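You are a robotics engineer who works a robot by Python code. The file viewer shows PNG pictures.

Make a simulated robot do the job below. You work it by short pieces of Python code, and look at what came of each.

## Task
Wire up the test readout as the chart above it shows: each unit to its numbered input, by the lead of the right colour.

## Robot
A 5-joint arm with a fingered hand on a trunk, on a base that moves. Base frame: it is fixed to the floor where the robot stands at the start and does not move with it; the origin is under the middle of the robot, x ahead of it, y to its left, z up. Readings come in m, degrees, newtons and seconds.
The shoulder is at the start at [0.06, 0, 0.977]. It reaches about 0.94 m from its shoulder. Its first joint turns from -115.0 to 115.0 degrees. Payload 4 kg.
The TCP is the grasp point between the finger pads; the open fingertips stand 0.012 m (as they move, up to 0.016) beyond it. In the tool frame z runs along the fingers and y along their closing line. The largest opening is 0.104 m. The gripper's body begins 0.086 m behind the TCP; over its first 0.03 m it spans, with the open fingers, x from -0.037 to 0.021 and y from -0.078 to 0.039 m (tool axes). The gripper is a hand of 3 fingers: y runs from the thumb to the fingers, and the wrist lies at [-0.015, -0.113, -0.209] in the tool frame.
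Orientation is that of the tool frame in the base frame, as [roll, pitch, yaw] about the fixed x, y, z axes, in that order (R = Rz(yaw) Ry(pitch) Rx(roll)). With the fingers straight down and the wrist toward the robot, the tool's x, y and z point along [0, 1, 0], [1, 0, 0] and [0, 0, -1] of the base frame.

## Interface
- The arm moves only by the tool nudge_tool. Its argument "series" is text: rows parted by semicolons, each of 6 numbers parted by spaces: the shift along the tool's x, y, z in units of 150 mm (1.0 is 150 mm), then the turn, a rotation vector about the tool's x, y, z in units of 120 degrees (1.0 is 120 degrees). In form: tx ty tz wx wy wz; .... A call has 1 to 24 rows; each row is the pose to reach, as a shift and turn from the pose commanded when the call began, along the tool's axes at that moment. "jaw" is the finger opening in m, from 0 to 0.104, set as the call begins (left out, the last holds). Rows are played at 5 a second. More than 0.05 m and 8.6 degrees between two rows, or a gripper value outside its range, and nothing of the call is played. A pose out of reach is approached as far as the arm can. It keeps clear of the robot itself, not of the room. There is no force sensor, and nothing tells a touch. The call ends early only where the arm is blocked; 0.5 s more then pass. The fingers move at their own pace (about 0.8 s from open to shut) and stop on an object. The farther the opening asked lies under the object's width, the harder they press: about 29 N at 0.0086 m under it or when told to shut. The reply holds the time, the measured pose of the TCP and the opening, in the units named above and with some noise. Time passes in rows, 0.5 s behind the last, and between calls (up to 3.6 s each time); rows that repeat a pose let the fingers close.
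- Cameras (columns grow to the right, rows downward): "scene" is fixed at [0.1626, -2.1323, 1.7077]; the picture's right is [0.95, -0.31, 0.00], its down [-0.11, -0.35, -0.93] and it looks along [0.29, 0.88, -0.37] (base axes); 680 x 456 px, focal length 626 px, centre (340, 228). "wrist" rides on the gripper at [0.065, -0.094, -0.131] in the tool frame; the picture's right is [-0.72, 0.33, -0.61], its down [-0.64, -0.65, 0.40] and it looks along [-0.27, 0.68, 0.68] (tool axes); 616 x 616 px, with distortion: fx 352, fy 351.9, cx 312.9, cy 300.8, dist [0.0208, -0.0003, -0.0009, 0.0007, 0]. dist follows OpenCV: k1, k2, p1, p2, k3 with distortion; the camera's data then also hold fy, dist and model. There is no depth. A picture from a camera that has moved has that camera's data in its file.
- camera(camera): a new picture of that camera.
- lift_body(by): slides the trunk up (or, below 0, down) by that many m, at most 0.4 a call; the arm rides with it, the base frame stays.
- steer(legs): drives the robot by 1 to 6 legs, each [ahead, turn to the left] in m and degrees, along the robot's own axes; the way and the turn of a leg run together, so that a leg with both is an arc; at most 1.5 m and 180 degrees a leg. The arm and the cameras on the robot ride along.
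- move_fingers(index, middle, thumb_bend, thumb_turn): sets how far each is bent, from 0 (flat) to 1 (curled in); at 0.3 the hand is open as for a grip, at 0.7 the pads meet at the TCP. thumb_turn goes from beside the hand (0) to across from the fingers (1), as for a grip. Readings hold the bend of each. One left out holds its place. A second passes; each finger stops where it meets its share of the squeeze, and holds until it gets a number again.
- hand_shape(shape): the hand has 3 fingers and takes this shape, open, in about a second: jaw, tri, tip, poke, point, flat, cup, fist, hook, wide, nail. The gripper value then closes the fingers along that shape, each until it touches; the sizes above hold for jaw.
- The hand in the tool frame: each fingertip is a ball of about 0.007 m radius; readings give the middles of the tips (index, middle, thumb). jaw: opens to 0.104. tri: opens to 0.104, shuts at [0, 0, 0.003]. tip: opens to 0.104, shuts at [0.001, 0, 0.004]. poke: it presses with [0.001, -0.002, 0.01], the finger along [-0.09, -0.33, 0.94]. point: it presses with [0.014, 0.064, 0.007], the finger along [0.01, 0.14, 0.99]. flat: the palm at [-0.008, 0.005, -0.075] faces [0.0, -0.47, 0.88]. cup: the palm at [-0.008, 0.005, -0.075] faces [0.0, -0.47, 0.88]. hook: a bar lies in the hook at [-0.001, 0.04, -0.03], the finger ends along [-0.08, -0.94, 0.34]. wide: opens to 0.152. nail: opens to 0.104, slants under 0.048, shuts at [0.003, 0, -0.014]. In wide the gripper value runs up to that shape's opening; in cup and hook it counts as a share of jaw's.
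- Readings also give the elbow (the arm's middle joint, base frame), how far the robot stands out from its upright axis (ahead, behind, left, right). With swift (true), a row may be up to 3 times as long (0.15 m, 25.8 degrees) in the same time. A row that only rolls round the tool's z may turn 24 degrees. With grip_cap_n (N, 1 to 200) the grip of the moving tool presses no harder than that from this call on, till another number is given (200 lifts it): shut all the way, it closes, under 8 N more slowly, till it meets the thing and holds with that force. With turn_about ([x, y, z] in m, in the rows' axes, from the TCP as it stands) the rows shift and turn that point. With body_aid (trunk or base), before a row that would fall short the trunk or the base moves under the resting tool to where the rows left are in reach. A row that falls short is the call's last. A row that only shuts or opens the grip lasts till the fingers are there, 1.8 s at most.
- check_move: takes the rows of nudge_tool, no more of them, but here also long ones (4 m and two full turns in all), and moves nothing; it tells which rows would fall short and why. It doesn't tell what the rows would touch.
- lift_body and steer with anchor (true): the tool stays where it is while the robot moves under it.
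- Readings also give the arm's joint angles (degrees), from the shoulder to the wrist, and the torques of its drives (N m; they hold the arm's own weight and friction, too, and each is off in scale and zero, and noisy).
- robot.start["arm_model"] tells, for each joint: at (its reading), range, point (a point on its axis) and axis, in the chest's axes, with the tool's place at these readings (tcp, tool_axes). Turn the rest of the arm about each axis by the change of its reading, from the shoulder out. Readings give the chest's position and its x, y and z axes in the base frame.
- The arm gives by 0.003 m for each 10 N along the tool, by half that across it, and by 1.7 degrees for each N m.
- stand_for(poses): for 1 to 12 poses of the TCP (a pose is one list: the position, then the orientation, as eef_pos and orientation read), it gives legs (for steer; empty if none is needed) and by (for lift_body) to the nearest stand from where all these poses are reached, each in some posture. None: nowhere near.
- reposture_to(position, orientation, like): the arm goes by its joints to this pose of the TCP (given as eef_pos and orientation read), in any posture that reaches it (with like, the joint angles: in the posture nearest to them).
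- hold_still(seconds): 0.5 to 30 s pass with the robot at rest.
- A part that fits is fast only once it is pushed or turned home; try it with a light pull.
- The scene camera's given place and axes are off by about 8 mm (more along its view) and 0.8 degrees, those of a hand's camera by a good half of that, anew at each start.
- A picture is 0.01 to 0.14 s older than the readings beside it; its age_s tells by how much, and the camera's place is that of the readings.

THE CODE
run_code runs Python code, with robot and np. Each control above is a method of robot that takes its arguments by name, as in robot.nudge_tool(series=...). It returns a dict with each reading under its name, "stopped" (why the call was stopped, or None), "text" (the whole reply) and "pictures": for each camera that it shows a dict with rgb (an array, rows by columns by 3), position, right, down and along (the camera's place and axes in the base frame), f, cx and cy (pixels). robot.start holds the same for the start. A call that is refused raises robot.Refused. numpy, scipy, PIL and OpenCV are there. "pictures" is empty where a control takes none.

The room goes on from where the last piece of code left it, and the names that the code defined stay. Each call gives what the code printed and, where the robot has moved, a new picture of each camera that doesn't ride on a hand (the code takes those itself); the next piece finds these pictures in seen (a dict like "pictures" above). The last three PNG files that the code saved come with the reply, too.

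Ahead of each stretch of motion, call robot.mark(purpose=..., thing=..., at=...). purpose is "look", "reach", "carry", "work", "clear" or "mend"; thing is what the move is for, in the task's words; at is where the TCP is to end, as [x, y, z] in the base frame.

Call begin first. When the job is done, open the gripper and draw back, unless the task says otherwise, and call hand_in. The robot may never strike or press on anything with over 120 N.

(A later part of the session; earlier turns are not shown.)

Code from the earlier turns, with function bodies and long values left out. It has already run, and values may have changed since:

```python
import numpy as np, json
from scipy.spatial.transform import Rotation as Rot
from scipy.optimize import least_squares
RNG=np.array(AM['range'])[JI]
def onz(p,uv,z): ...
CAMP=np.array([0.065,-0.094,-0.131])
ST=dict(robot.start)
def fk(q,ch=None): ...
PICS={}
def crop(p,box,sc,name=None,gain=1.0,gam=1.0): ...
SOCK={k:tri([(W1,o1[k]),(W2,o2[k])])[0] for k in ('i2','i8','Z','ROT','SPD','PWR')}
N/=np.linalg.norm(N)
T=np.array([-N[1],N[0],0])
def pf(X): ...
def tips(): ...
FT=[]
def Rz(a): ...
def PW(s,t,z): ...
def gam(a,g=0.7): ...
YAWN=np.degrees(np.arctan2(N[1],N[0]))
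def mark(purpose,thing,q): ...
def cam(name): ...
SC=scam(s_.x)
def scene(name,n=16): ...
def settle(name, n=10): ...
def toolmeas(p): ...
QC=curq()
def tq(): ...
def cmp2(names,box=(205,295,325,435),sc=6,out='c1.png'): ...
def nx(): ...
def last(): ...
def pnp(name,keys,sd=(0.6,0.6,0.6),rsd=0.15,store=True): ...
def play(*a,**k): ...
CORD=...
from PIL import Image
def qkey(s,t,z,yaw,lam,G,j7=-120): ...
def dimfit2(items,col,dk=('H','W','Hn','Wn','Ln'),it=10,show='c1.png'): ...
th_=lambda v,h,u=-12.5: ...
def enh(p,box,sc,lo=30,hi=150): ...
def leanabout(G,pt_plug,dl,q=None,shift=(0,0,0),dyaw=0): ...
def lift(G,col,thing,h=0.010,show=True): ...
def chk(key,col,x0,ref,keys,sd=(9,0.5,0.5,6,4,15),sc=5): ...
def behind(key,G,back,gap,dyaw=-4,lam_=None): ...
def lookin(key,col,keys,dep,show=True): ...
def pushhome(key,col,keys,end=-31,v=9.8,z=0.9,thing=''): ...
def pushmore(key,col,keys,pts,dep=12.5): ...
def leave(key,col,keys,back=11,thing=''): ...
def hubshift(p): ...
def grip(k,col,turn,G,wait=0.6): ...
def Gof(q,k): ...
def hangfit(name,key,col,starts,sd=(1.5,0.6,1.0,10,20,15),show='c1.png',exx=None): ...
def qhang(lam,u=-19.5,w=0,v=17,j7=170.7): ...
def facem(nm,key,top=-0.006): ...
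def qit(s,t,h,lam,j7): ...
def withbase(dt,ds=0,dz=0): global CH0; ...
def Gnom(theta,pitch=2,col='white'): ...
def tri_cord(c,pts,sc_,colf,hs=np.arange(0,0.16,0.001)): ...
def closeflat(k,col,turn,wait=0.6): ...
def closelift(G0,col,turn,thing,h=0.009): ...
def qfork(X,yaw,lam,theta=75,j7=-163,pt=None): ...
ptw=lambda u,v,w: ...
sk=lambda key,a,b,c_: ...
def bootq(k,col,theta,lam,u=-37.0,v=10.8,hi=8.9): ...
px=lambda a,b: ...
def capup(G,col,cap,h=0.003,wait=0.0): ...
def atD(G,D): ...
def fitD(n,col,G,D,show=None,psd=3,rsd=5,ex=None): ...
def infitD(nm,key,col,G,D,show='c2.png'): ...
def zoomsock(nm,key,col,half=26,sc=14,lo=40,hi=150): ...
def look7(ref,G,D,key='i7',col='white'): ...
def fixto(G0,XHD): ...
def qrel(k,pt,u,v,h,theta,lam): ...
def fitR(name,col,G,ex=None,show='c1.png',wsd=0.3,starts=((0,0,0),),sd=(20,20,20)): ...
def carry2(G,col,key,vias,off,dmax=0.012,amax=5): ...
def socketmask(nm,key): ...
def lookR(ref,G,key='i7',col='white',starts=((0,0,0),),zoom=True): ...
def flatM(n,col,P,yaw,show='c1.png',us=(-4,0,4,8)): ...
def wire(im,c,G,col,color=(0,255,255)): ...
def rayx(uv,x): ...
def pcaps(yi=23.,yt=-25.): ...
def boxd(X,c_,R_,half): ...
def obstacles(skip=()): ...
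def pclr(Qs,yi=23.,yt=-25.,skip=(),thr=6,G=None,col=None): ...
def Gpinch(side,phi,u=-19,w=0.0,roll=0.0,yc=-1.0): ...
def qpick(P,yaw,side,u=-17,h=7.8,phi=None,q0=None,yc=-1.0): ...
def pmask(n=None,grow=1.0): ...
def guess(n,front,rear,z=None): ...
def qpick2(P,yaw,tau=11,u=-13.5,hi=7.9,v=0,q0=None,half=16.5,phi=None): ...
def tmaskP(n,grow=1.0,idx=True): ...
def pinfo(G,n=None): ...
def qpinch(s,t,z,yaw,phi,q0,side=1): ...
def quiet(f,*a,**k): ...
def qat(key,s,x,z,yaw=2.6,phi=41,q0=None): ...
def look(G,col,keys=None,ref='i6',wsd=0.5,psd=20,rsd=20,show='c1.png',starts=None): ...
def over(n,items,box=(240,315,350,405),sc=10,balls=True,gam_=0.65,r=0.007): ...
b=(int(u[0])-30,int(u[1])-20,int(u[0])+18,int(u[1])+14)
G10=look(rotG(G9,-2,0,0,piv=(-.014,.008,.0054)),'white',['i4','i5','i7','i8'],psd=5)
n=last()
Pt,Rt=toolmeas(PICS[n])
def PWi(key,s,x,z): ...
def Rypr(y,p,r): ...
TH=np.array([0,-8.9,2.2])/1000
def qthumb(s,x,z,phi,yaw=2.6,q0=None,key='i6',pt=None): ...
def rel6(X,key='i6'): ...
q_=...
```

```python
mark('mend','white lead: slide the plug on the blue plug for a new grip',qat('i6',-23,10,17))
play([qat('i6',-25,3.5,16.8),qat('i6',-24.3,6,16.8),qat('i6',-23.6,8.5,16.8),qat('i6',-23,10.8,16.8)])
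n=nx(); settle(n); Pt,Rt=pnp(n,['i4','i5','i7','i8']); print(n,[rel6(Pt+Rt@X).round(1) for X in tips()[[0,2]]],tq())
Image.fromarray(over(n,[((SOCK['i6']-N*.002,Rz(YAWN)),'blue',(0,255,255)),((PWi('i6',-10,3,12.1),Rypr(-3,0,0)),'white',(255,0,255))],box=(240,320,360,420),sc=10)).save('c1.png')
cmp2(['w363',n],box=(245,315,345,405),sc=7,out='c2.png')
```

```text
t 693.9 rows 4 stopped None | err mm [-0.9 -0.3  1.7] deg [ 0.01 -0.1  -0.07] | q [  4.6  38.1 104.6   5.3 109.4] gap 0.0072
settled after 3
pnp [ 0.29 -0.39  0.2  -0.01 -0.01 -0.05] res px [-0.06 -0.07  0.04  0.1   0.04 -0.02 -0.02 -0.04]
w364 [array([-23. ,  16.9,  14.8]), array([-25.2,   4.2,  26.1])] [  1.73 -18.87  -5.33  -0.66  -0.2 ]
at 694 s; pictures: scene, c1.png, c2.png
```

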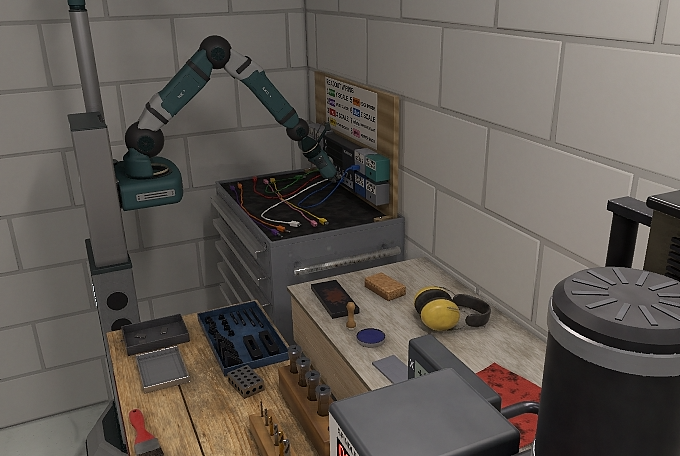

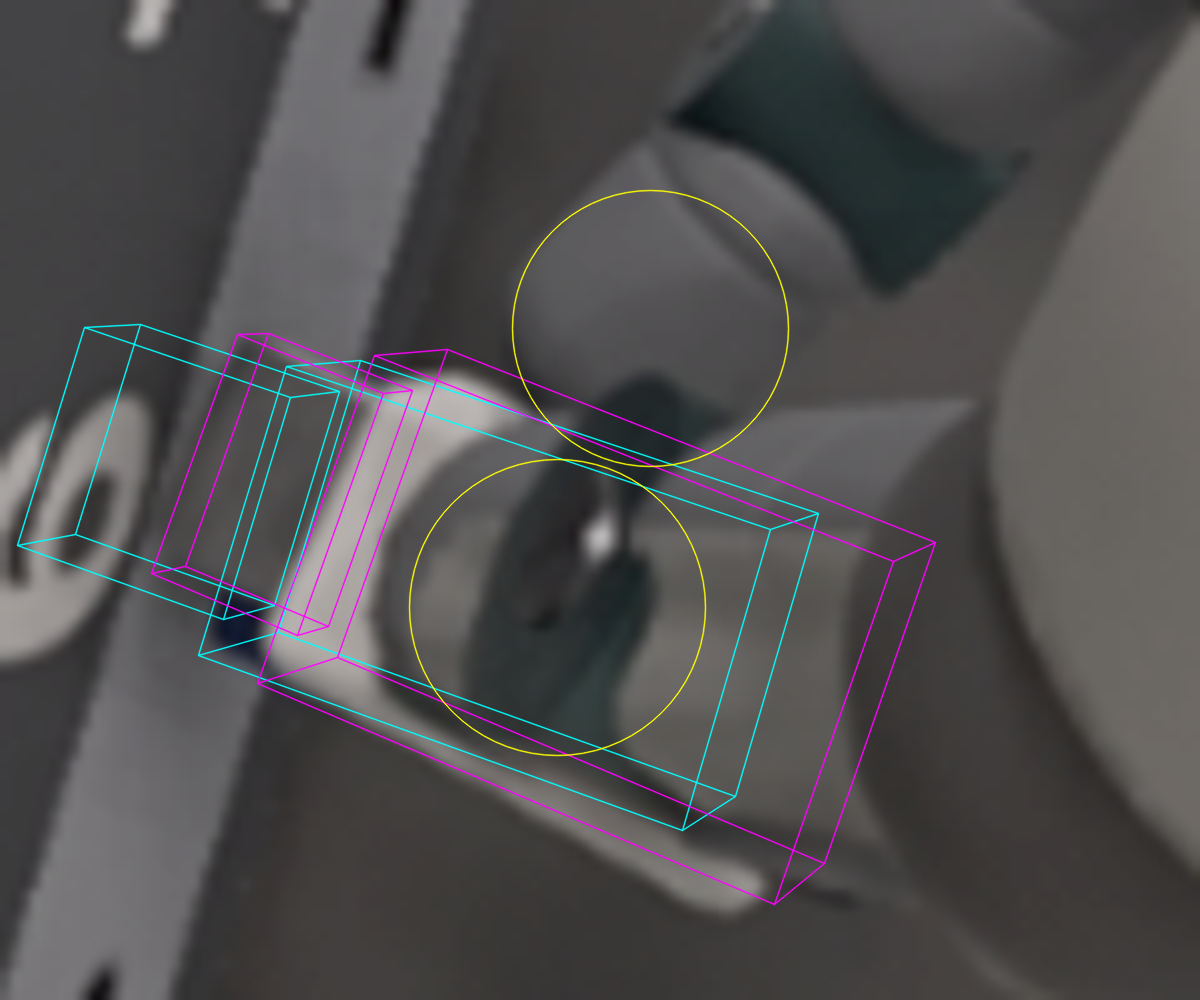

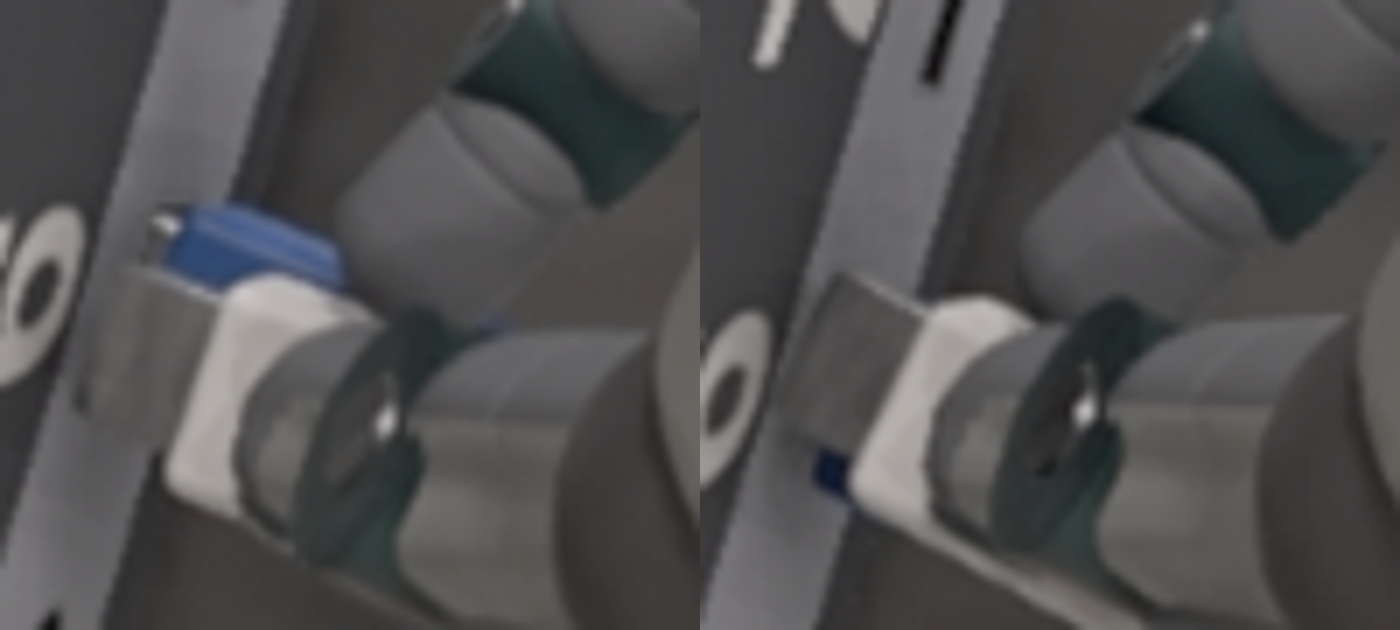

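```python
play([qat('i6',-23,10.8,18.2),qat('i6',-23,10.6,19.6)])
n=nx(); settle(n); Pt,Rt=pnp(n,['i4','i5','i7','i8']); print(n,[rel6(Pt+Rt@X).round(1) for X in tips()[[0,2]]],tq())
Image.fromarray(over(n,[((SOCK['i6']-N*.002,Rz(YAWN)),'blue',(0,255,255)),((PWi('i6',-10,2.2,12.1),Rypr(-9.5,0,0)),'white',(255,0,255))],box=(240,320,360,420),sc=10)).save('c1.png')
cmp2(['w364',n],box=(245,315,345,405),sc=7,out='c2.png')
```

```text
t 695.0 rows 2 stopped None | err mm [-0.7 -0.6  1. ] deg [ 0.08 -0.02 -0.19] | q [  4.6  37.8 104.6   5.7 109.5] gap 0.0069
settled after 9
pnp [ 0.19 -0.14 -0.55 -0.04  0.01  0.01] res px [-0.01 -0.1   0.02  0.09  0.06 -0.08 -0.08  0.08]
w365 [array([-21.3,  16.7,  18.1]), array([-23.7,   7.1,  26.2])] [  1.32 -19.91  -6.16  -0.95  -0.27]
at 695 s; pictures: scene, c1.png, c2.png
```

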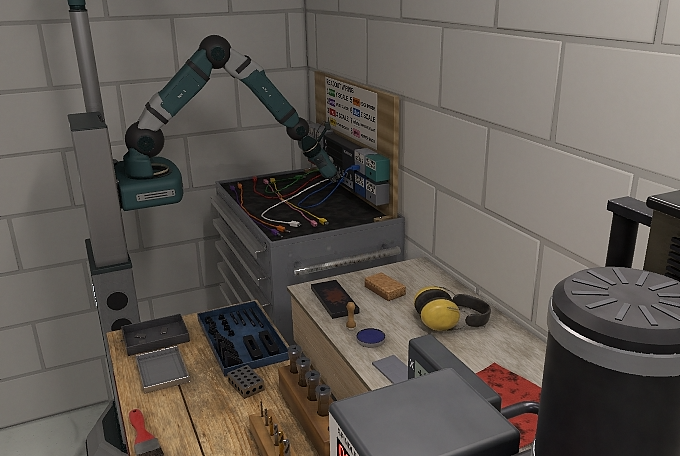

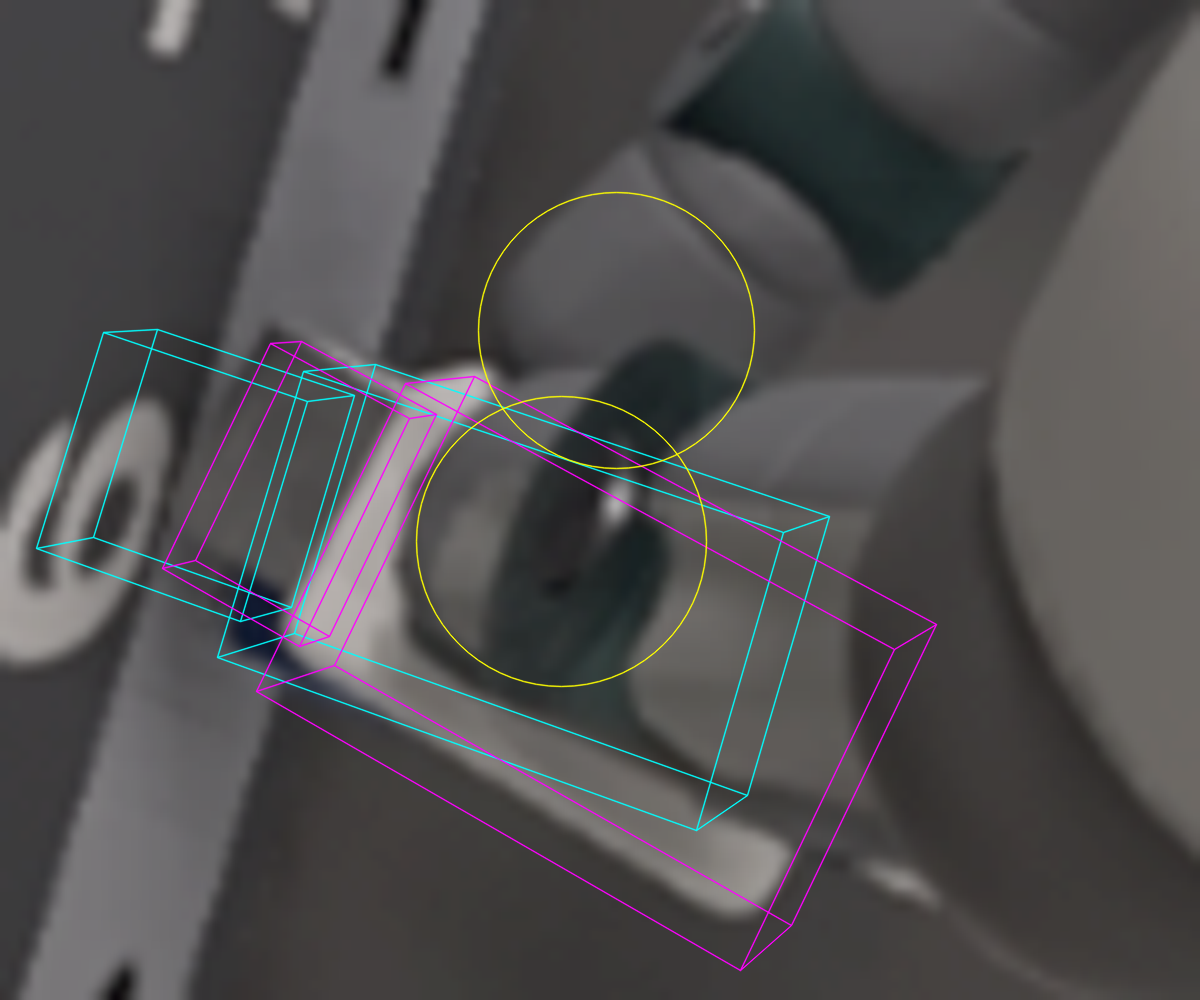

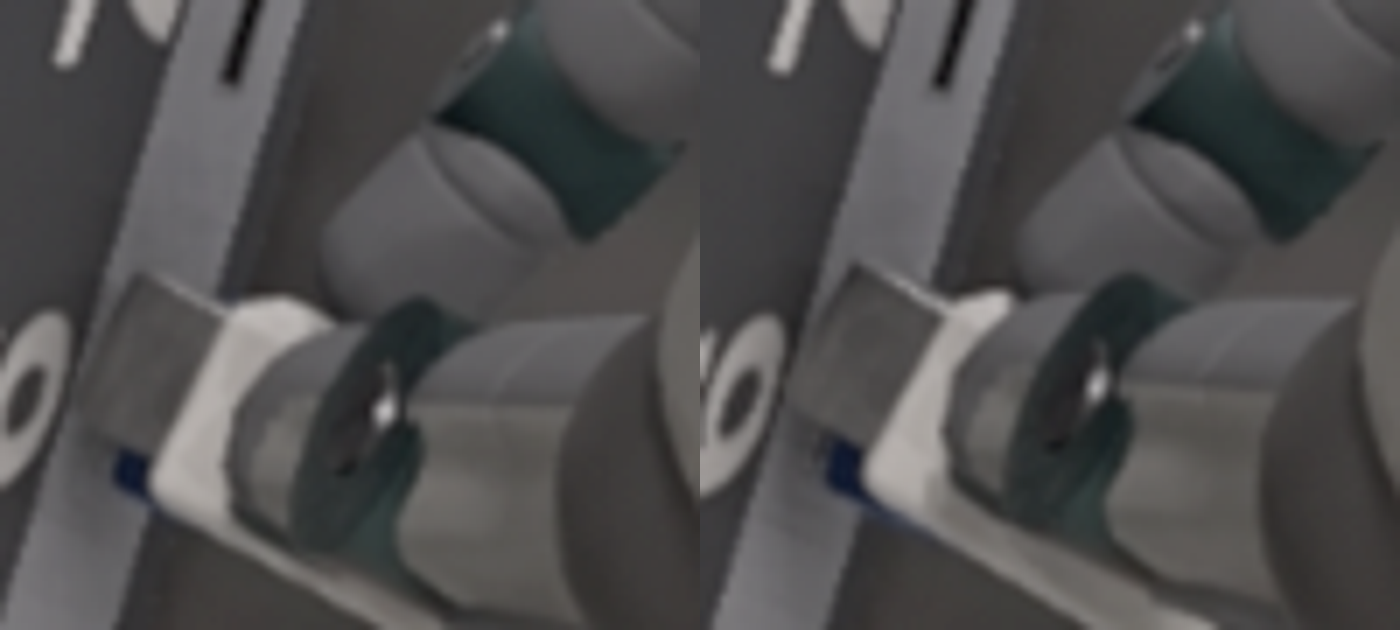

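```python
play([qat('i6',-23,10.3,19.4)],jaw=0.026,cap=200)
n=nx(); settle(n); Pt,Rt=pnp(n,['i4','i5','i7','i8']); print(n,[rel6(Pt+Rt@X).round(1) for X in tips()[[0,2]]],tq(),(tips()*1000).round(1))
Image.fromarray(over(n,[((SOCK['i6']-N*.002,Rz(YAWN)),'blue',(0,255,255)),((PWi('i6',-8.5,3.5,12.1),Rypr(-9.5,0,0)),'white',(255,0,255))],box=(240,320,360,420),sc=10)).save('c1.png')
Image.fromarray(PICS[n]['rgb']).resize((1000,1000),Image.LANCZOS).save('c2.png')
```

```text
t 696.8 rows 1 stopped None | err mm [-0.6 -0.9  1.3] deg [ 0.01 -0.05 -0.11] | q [  4.6  37.8 104.6   5.7 109.5] gap 0.0278
pnp [ 0.16 -0.06 -0.64 -0.03  0.01 -0.03] res px [-0.04 -0.1   0.05  0.06  0.04 -0.04 -0.05  0.08]
w366 [array([-22.7,  26.3,   6.5]), array([-24.3,  -4.3,  34.1])] [  1.08 -19.76  -6.4   -0.86  -0.21] [[ -0.4  20.3   3.9]
 [ -9.1  -4.2 -48.8]
 [  0.  -20.9   2.9]]
at 697 s; pictures: scene, c1.png, c2.png
```

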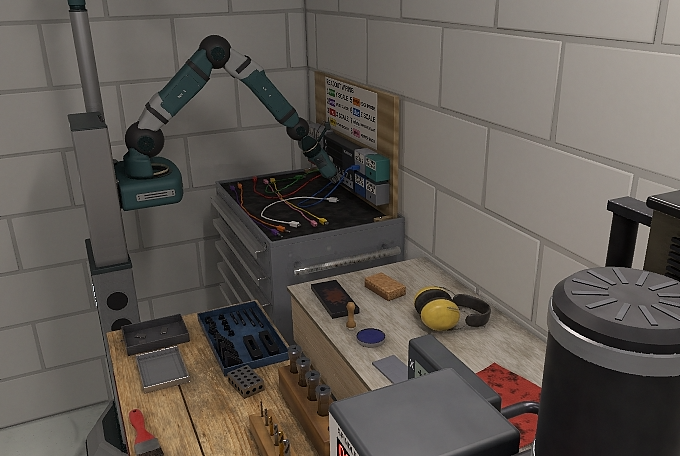

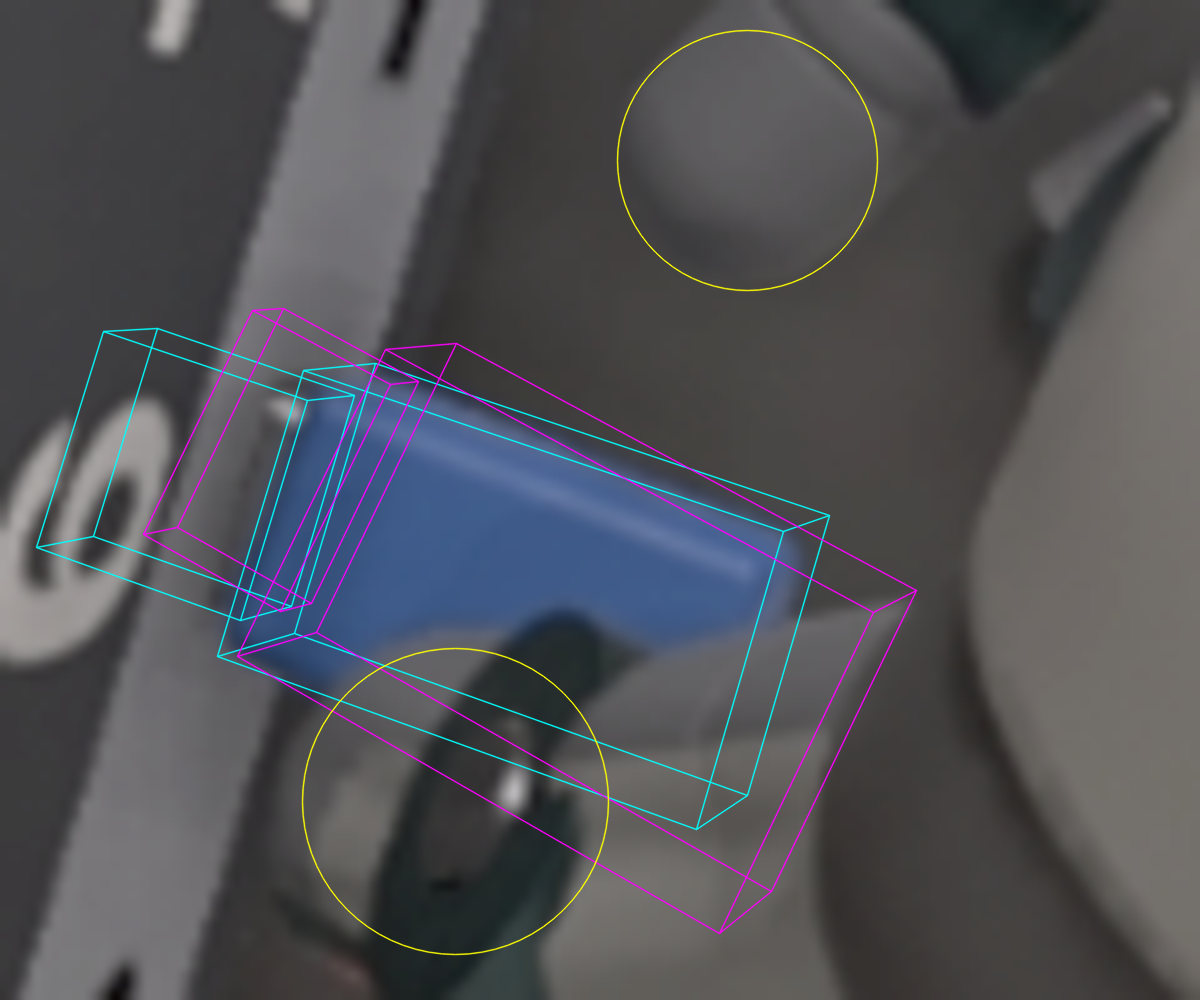

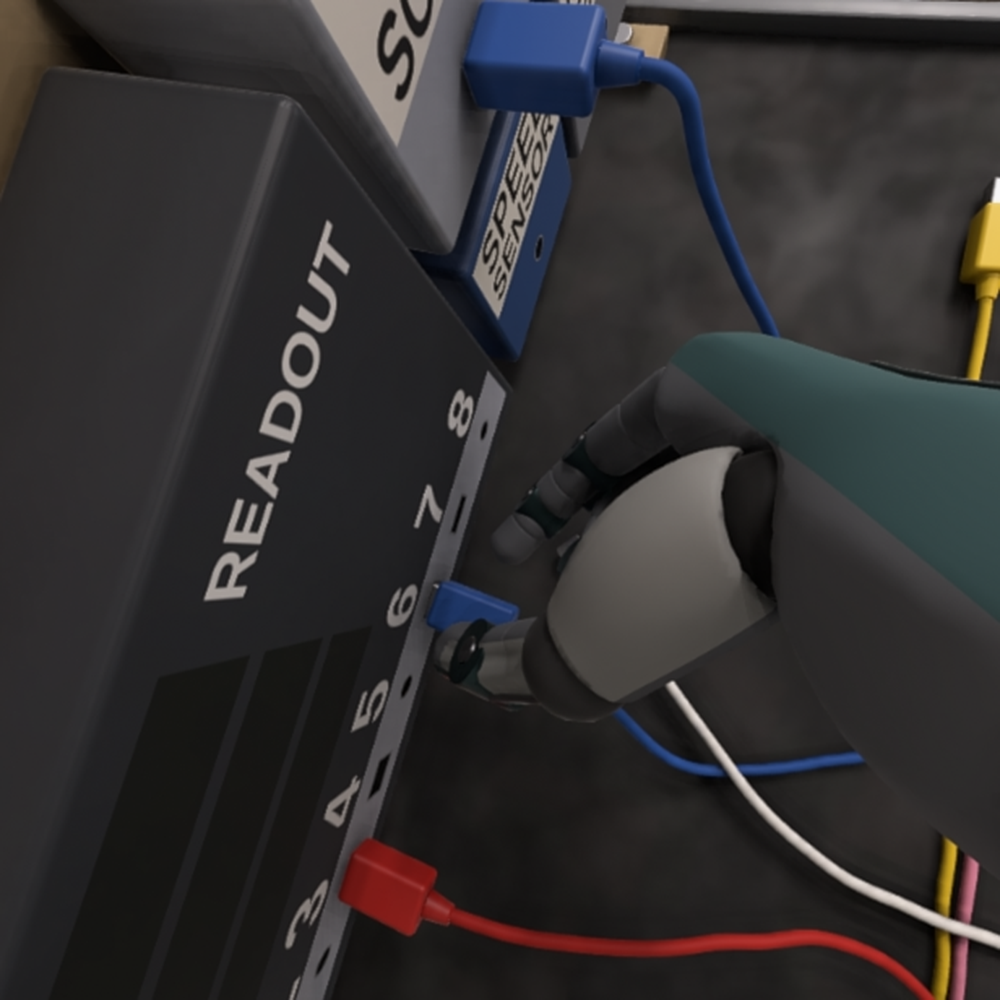

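```python
print(ST['text'] if 'text' in ST else ST)
print([k for k in PICS.keys()][:30])
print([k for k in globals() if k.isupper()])
```

```text
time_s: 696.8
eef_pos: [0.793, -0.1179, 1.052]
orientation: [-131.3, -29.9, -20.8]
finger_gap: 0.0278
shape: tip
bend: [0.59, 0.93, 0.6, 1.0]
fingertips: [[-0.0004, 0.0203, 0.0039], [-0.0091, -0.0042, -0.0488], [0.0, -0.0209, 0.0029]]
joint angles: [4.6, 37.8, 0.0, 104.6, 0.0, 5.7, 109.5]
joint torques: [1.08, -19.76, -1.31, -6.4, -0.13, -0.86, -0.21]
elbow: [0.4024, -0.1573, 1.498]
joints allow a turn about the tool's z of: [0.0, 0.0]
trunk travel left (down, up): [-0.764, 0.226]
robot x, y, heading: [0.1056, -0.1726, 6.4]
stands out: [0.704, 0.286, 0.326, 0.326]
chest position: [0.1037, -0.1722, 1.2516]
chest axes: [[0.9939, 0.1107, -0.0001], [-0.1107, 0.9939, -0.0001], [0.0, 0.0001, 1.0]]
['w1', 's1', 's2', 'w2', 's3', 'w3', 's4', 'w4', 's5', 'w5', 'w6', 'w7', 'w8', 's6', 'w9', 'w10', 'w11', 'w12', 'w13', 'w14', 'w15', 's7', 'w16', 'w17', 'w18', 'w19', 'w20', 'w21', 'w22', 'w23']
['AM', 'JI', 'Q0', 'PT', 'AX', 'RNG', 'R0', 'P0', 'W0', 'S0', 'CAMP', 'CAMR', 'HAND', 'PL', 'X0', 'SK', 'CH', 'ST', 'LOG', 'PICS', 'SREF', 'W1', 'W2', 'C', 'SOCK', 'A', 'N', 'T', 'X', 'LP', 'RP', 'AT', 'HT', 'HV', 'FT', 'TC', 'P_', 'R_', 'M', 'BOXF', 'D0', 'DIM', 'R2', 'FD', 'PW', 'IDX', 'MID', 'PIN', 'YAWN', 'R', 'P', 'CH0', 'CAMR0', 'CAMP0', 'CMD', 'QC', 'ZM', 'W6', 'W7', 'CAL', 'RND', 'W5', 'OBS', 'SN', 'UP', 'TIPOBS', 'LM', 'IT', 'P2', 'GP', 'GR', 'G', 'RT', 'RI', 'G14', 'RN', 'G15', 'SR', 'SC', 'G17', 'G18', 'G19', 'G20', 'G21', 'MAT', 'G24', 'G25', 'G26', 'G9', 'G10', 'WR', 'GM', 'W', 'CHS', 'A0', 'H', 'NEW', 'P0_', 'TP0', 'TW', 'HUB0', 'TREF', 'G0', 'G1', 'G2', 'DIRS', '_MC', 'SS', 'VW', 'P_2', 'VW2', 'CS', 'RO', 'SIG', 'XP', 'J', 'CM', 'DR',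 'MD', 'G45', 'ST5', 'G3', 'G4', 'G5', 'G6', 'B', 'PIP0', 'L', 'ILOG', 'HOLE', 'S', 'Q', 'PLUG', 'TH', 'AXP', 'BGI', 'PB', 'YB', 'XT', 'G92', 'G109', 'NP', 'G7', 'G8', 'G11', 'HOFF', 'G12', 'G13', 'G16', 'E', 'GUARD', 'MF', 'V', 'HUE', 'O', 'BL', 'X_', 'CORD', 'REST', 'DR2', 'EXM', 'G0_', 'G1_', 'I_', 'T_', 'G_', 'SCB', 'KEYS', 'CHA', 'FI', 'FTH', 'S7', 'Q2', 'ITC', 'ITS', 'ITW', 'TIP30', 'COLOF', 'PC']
at 697 s; pictures: none, as the robot has not moved
```

```python
ims=[gam(PICS[k]['rgb'],0.7) for k in ('w1','w2','w3','w4','w5','w6')]
Image.fromarray(np.vstack([np.hstack(ims[:3]),np.hstack(ims[3:])])).save('c1.png')
Image.fromarray(gam(PICS['s1']['rgb'],0.7)).resize((1360,912),Image.LANCZOS).save('c2.png')
print(YAWN,pf(np.array([0,0,0.])),PW(0,0,0))
```

```text
6.210297909832572 [-0.8016  0.      0.    ] [0.7969 0.0867 0.    ]
at 697 s; pictures: c1.png, c2.png
```

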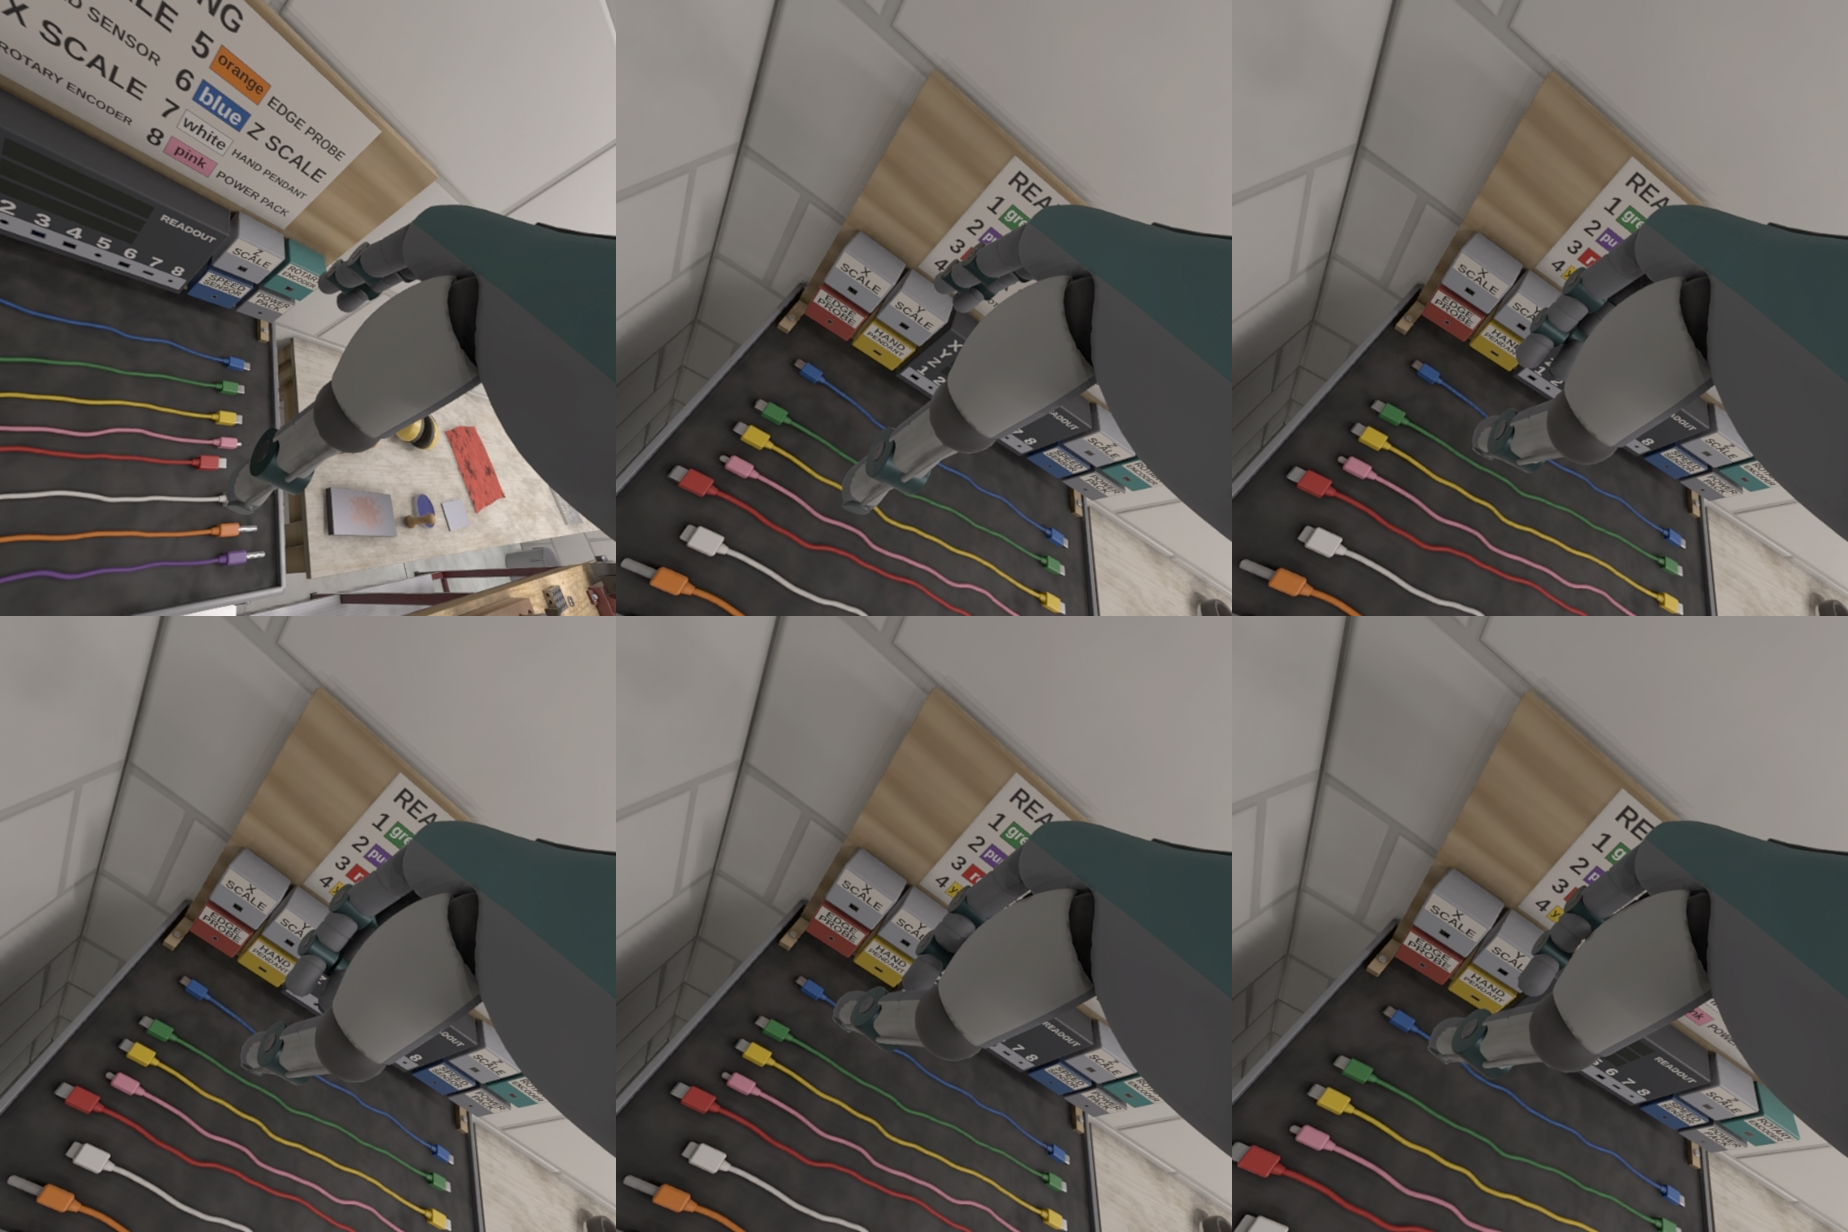

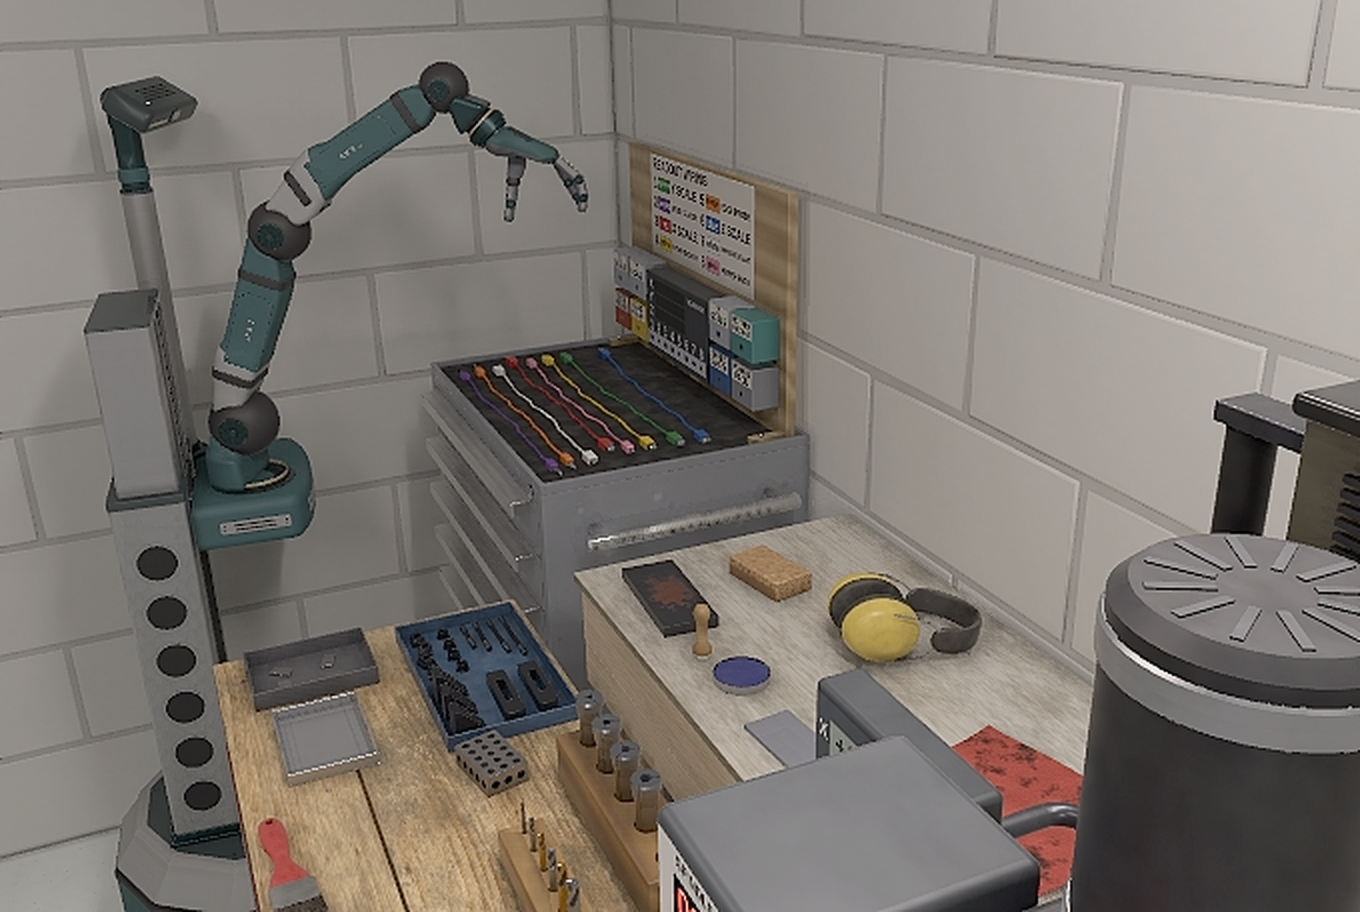

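```python
c=PICS['w1']; print(c['position'],c['along'])
crop(PICS['w1'],(180,500,616,616),4,'c1.png',gam=0.7)
for uv in ((340,600),(432,575),(310,578)): print(uv,pf(onz(cam('w1'),uv,0.0)).round(3))
cs=dict(SC)
for z in (.7,.8,.9,1.0): print(z,[pf(onz(cs,uv,z))[:2].round(3) for uv in ((107.5,332.5),(260,300))])
# which stored pictures look toward the floor on the right?
X=PW(-.6,-.6,.4); out=[]
for k,p in PICS.items():
    if k[0]!='w': continue
    d=X-p['position']
    if d@p['along']>0.1:
        u=d@p['right']/(d@p['along'])*352+313; v=d@p['down']/(d@p['along'])*352+301
        if 0<u<616 and 0<v<616: out.append((k,int(u),int(v)))
print(out)
```

```text
[ 0.4827 -0.0674  1.4415] [ 0.6352 -0.5168 -0.574 ]
(340, 600) [-0.517 -1.51   0.   ]
(432, 575) [-0.504 -2.229  0.   ]
(310, 578) [-0.426 -1.35   0.   ]
0.7 [array([-0.858, -0.332]), array([-0.374, -0.336])]
0.8 [array([-0.861, -0.513]), array([-0.425, -0.516])]
0.9 [array([-0.863, -0.693]), array([-0.476, -0.696])]
1.0 [array([-0.866, -0.874]), array([-0.527, -0.876])]
[('w10', 455, 607), ('w11', 455, 607), ('w15', 594, 224), ('w27', 424, 554), ('w28', 398, 587), ('w40', 398, 587), ('w41', 397, 588), ('w64', 28, 26), ('w65', 25, 24), ('w66', 24, 22), ('w91', 230, 74), ('w92', 235, 58), ('w93', 258, 35), ('w94', 282, 15), ('w95', 282, 14), ('w96', 272, 38), ('w97', 281, 18), ('w98', 281, 13), ('w99', 283, 15), ('w100', 281, 18), ('w101', 282, 18), ('w102', 281, 12), ('w103', 282, 11), ('w104', 280, 15), ('w105', 294, 30), ('w106', 297, 26), ('w107', 298, 25), ('w108', 297, 24), ('w109', 288, 19), ('w110', 289, 18), ('w111', 292, 18), ('w112', 294, 20), ('w113', 288, 26), ('w114', 289, 26), ('w115', 285, 30), ('w173', 327, 492), ('w232', 356, 23), ('w233', 356, 23), ('w241', 136, 96), ('w252', 251, 503)]
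at 697 s; pictures: c1.png
```

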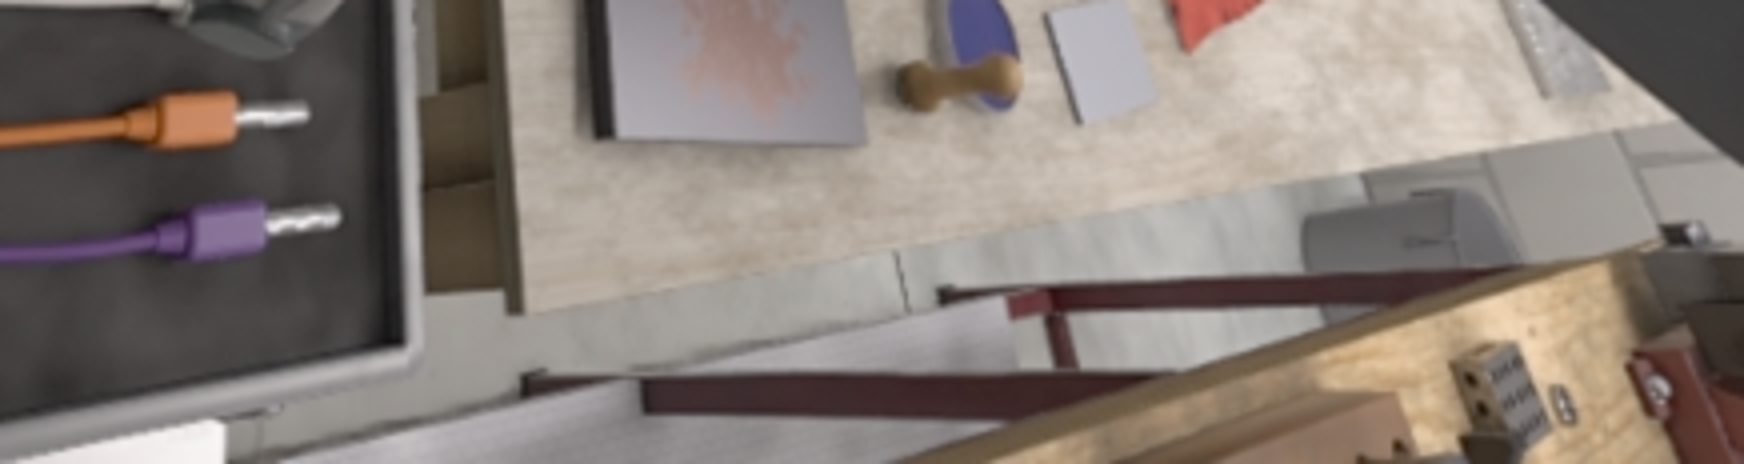

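```python
ims=[gam(PICS[k]['rgb'],0.6) for k in ('w15','w27','w91','w173','w241','w252')]
Image.fromarray(np.vstack([np.hstack(ims[:3]),np.hstack(ims[3:])])).save('c1.png')
```

```text
at 697 s; pictures: c1.png
```

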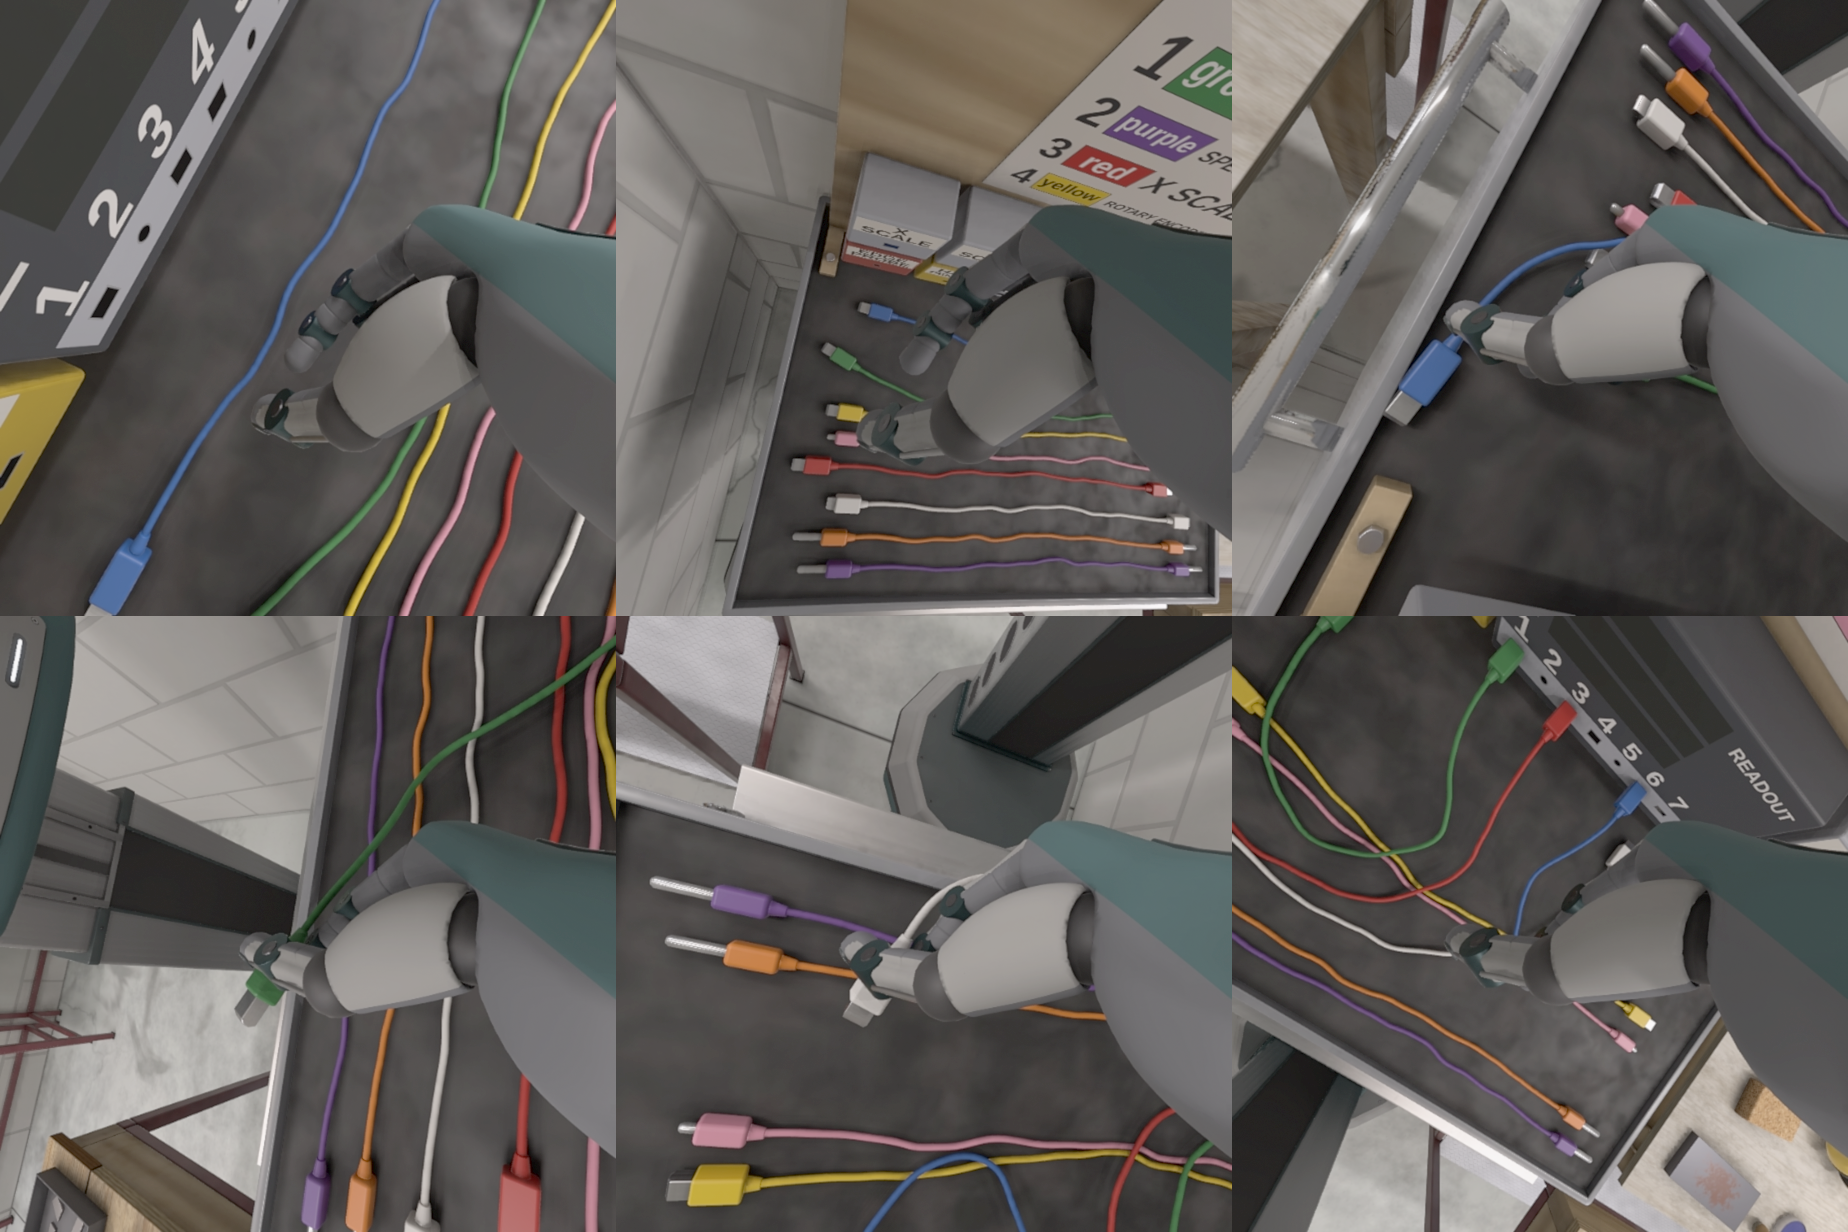

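```python
c=cam('w241'); print(pf(c['position']),pf(np.r_[PICS['w241']['st']['robot x, y, heading'][:2],0]))
crop(PICS['w241'],(0,0,480,260),3,'c1.png',gam=0.7)
print('foot',pf(onz(c,(184,64),0)))
for z in (0.1,0.2,0.3,0.4): print(z,'shelf corner',pf(onz(c,(172,33),z)).round(3),'other',pf(onz(c,(150,150),z)).round(3),'base edge',[pf(onz(c,u,z))[:2].round(3) for u in ((268,160),(282,100),(325,55))])
c2=cam('w173'); print(pf(c2['position']))
for z in (.8,.85,.9,.95): print(z,pf(onz(c2,(52,520),z)).round(3),pf(onz(SC,(107.5,332.5),z)).round(3))
```

```text
Traceback (most recent call last):
  File "code559", line 1, in <module>
    c=cam('w241'); print(pf(c['position']),pf(np.r_[PICS['w241']['st']['robot x, y, heading'][:2],0]))
                                                    ~~~~~~~~~~~~~~~~~~^^^^^^^^^^^^^^^^^^^^^^^
KeyError: 'robot x, y, heading'
at 697 s; pictures: none, as the robot has not moved
```

```python
c=cam('w241'); print(pf(c['position']),pf(np.array(PICS['w241']['st']['chest position'])))
crop(PICS['w241'],(0,0,480,260),3,'c1.png',gam=0.7)
print('foot',pf(onz(c,(184,64),0)))
for z in (0.1,0.2,0.3,0.4): print(z,'shelf corner',pf(onz(c,(172,33),z)).round(3),'other',pf(onz(c,(150,150),z)).round(3),'base edge',[pf(onz(c,u,z))[:2].round(3) for u in ((268,160),(282,100),(325,55))])
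c2=cam('w173'); print(pf(c2['position']))
for z in (.8,.85,.9,.95): print(z,pf(onz(c2,(52,520),z)).round(3),pf(onz(SC,(107.5,332.5),z)).round(3))
```

```text
[-0.3642 -0.3542  1.1764] [-0.7193 -0.054   1.2505]
foot [-0.841  -0.6217  0.    ]
0.1 shelf corner [-0.861 -0.642  0.1  ] other [-0.561 -0.635  0.1  ] base edge [array([-0.639, -0.328]), array([-0.808, -0.331]), array([-0.966, -0.245])]
0.2 shelf corner [-0.815 -0.616  0.2  ] other [-0.542 -0.608  0.2  ] base edge [array([-0.613, -0.33 ]), array([-0.767, -0.333]), array([-0.91 , -0.255])]
0.3 shelf corner [-0.769 -0.589  0.3  ] other [-0.524 -0.582  0.3  ] base edge [array([-0.588, -0.333]), array([-0.726, -0.335]), array([-0.854, -0.265])]
0.4 shelf corner [-0.723 -0.562  0.4  ] other [-0.506 -0.556  0.4  ] base edge [array([-0.562, -0.335]), array([-0.685, -0.337]), array([-0.798, -0.275])]
[-0.2257 -0.2564  1.1849]
0.8 [-0.97  -0.665  0.8  ] [-0.861 -0.513  0.8  ]
0.85 [-0.873 -0.612  0.85 ] [-0.862 -0.603  0.85 ]
0.9 [-0.777 -0.559  0.9  ] [-0.863 -0.693  0.9  ]
0.95 [-0.68  -0.506  0.95 ] [-0.865 -0.784  0.95 ]
at 697 s; pictures: c1.png
```

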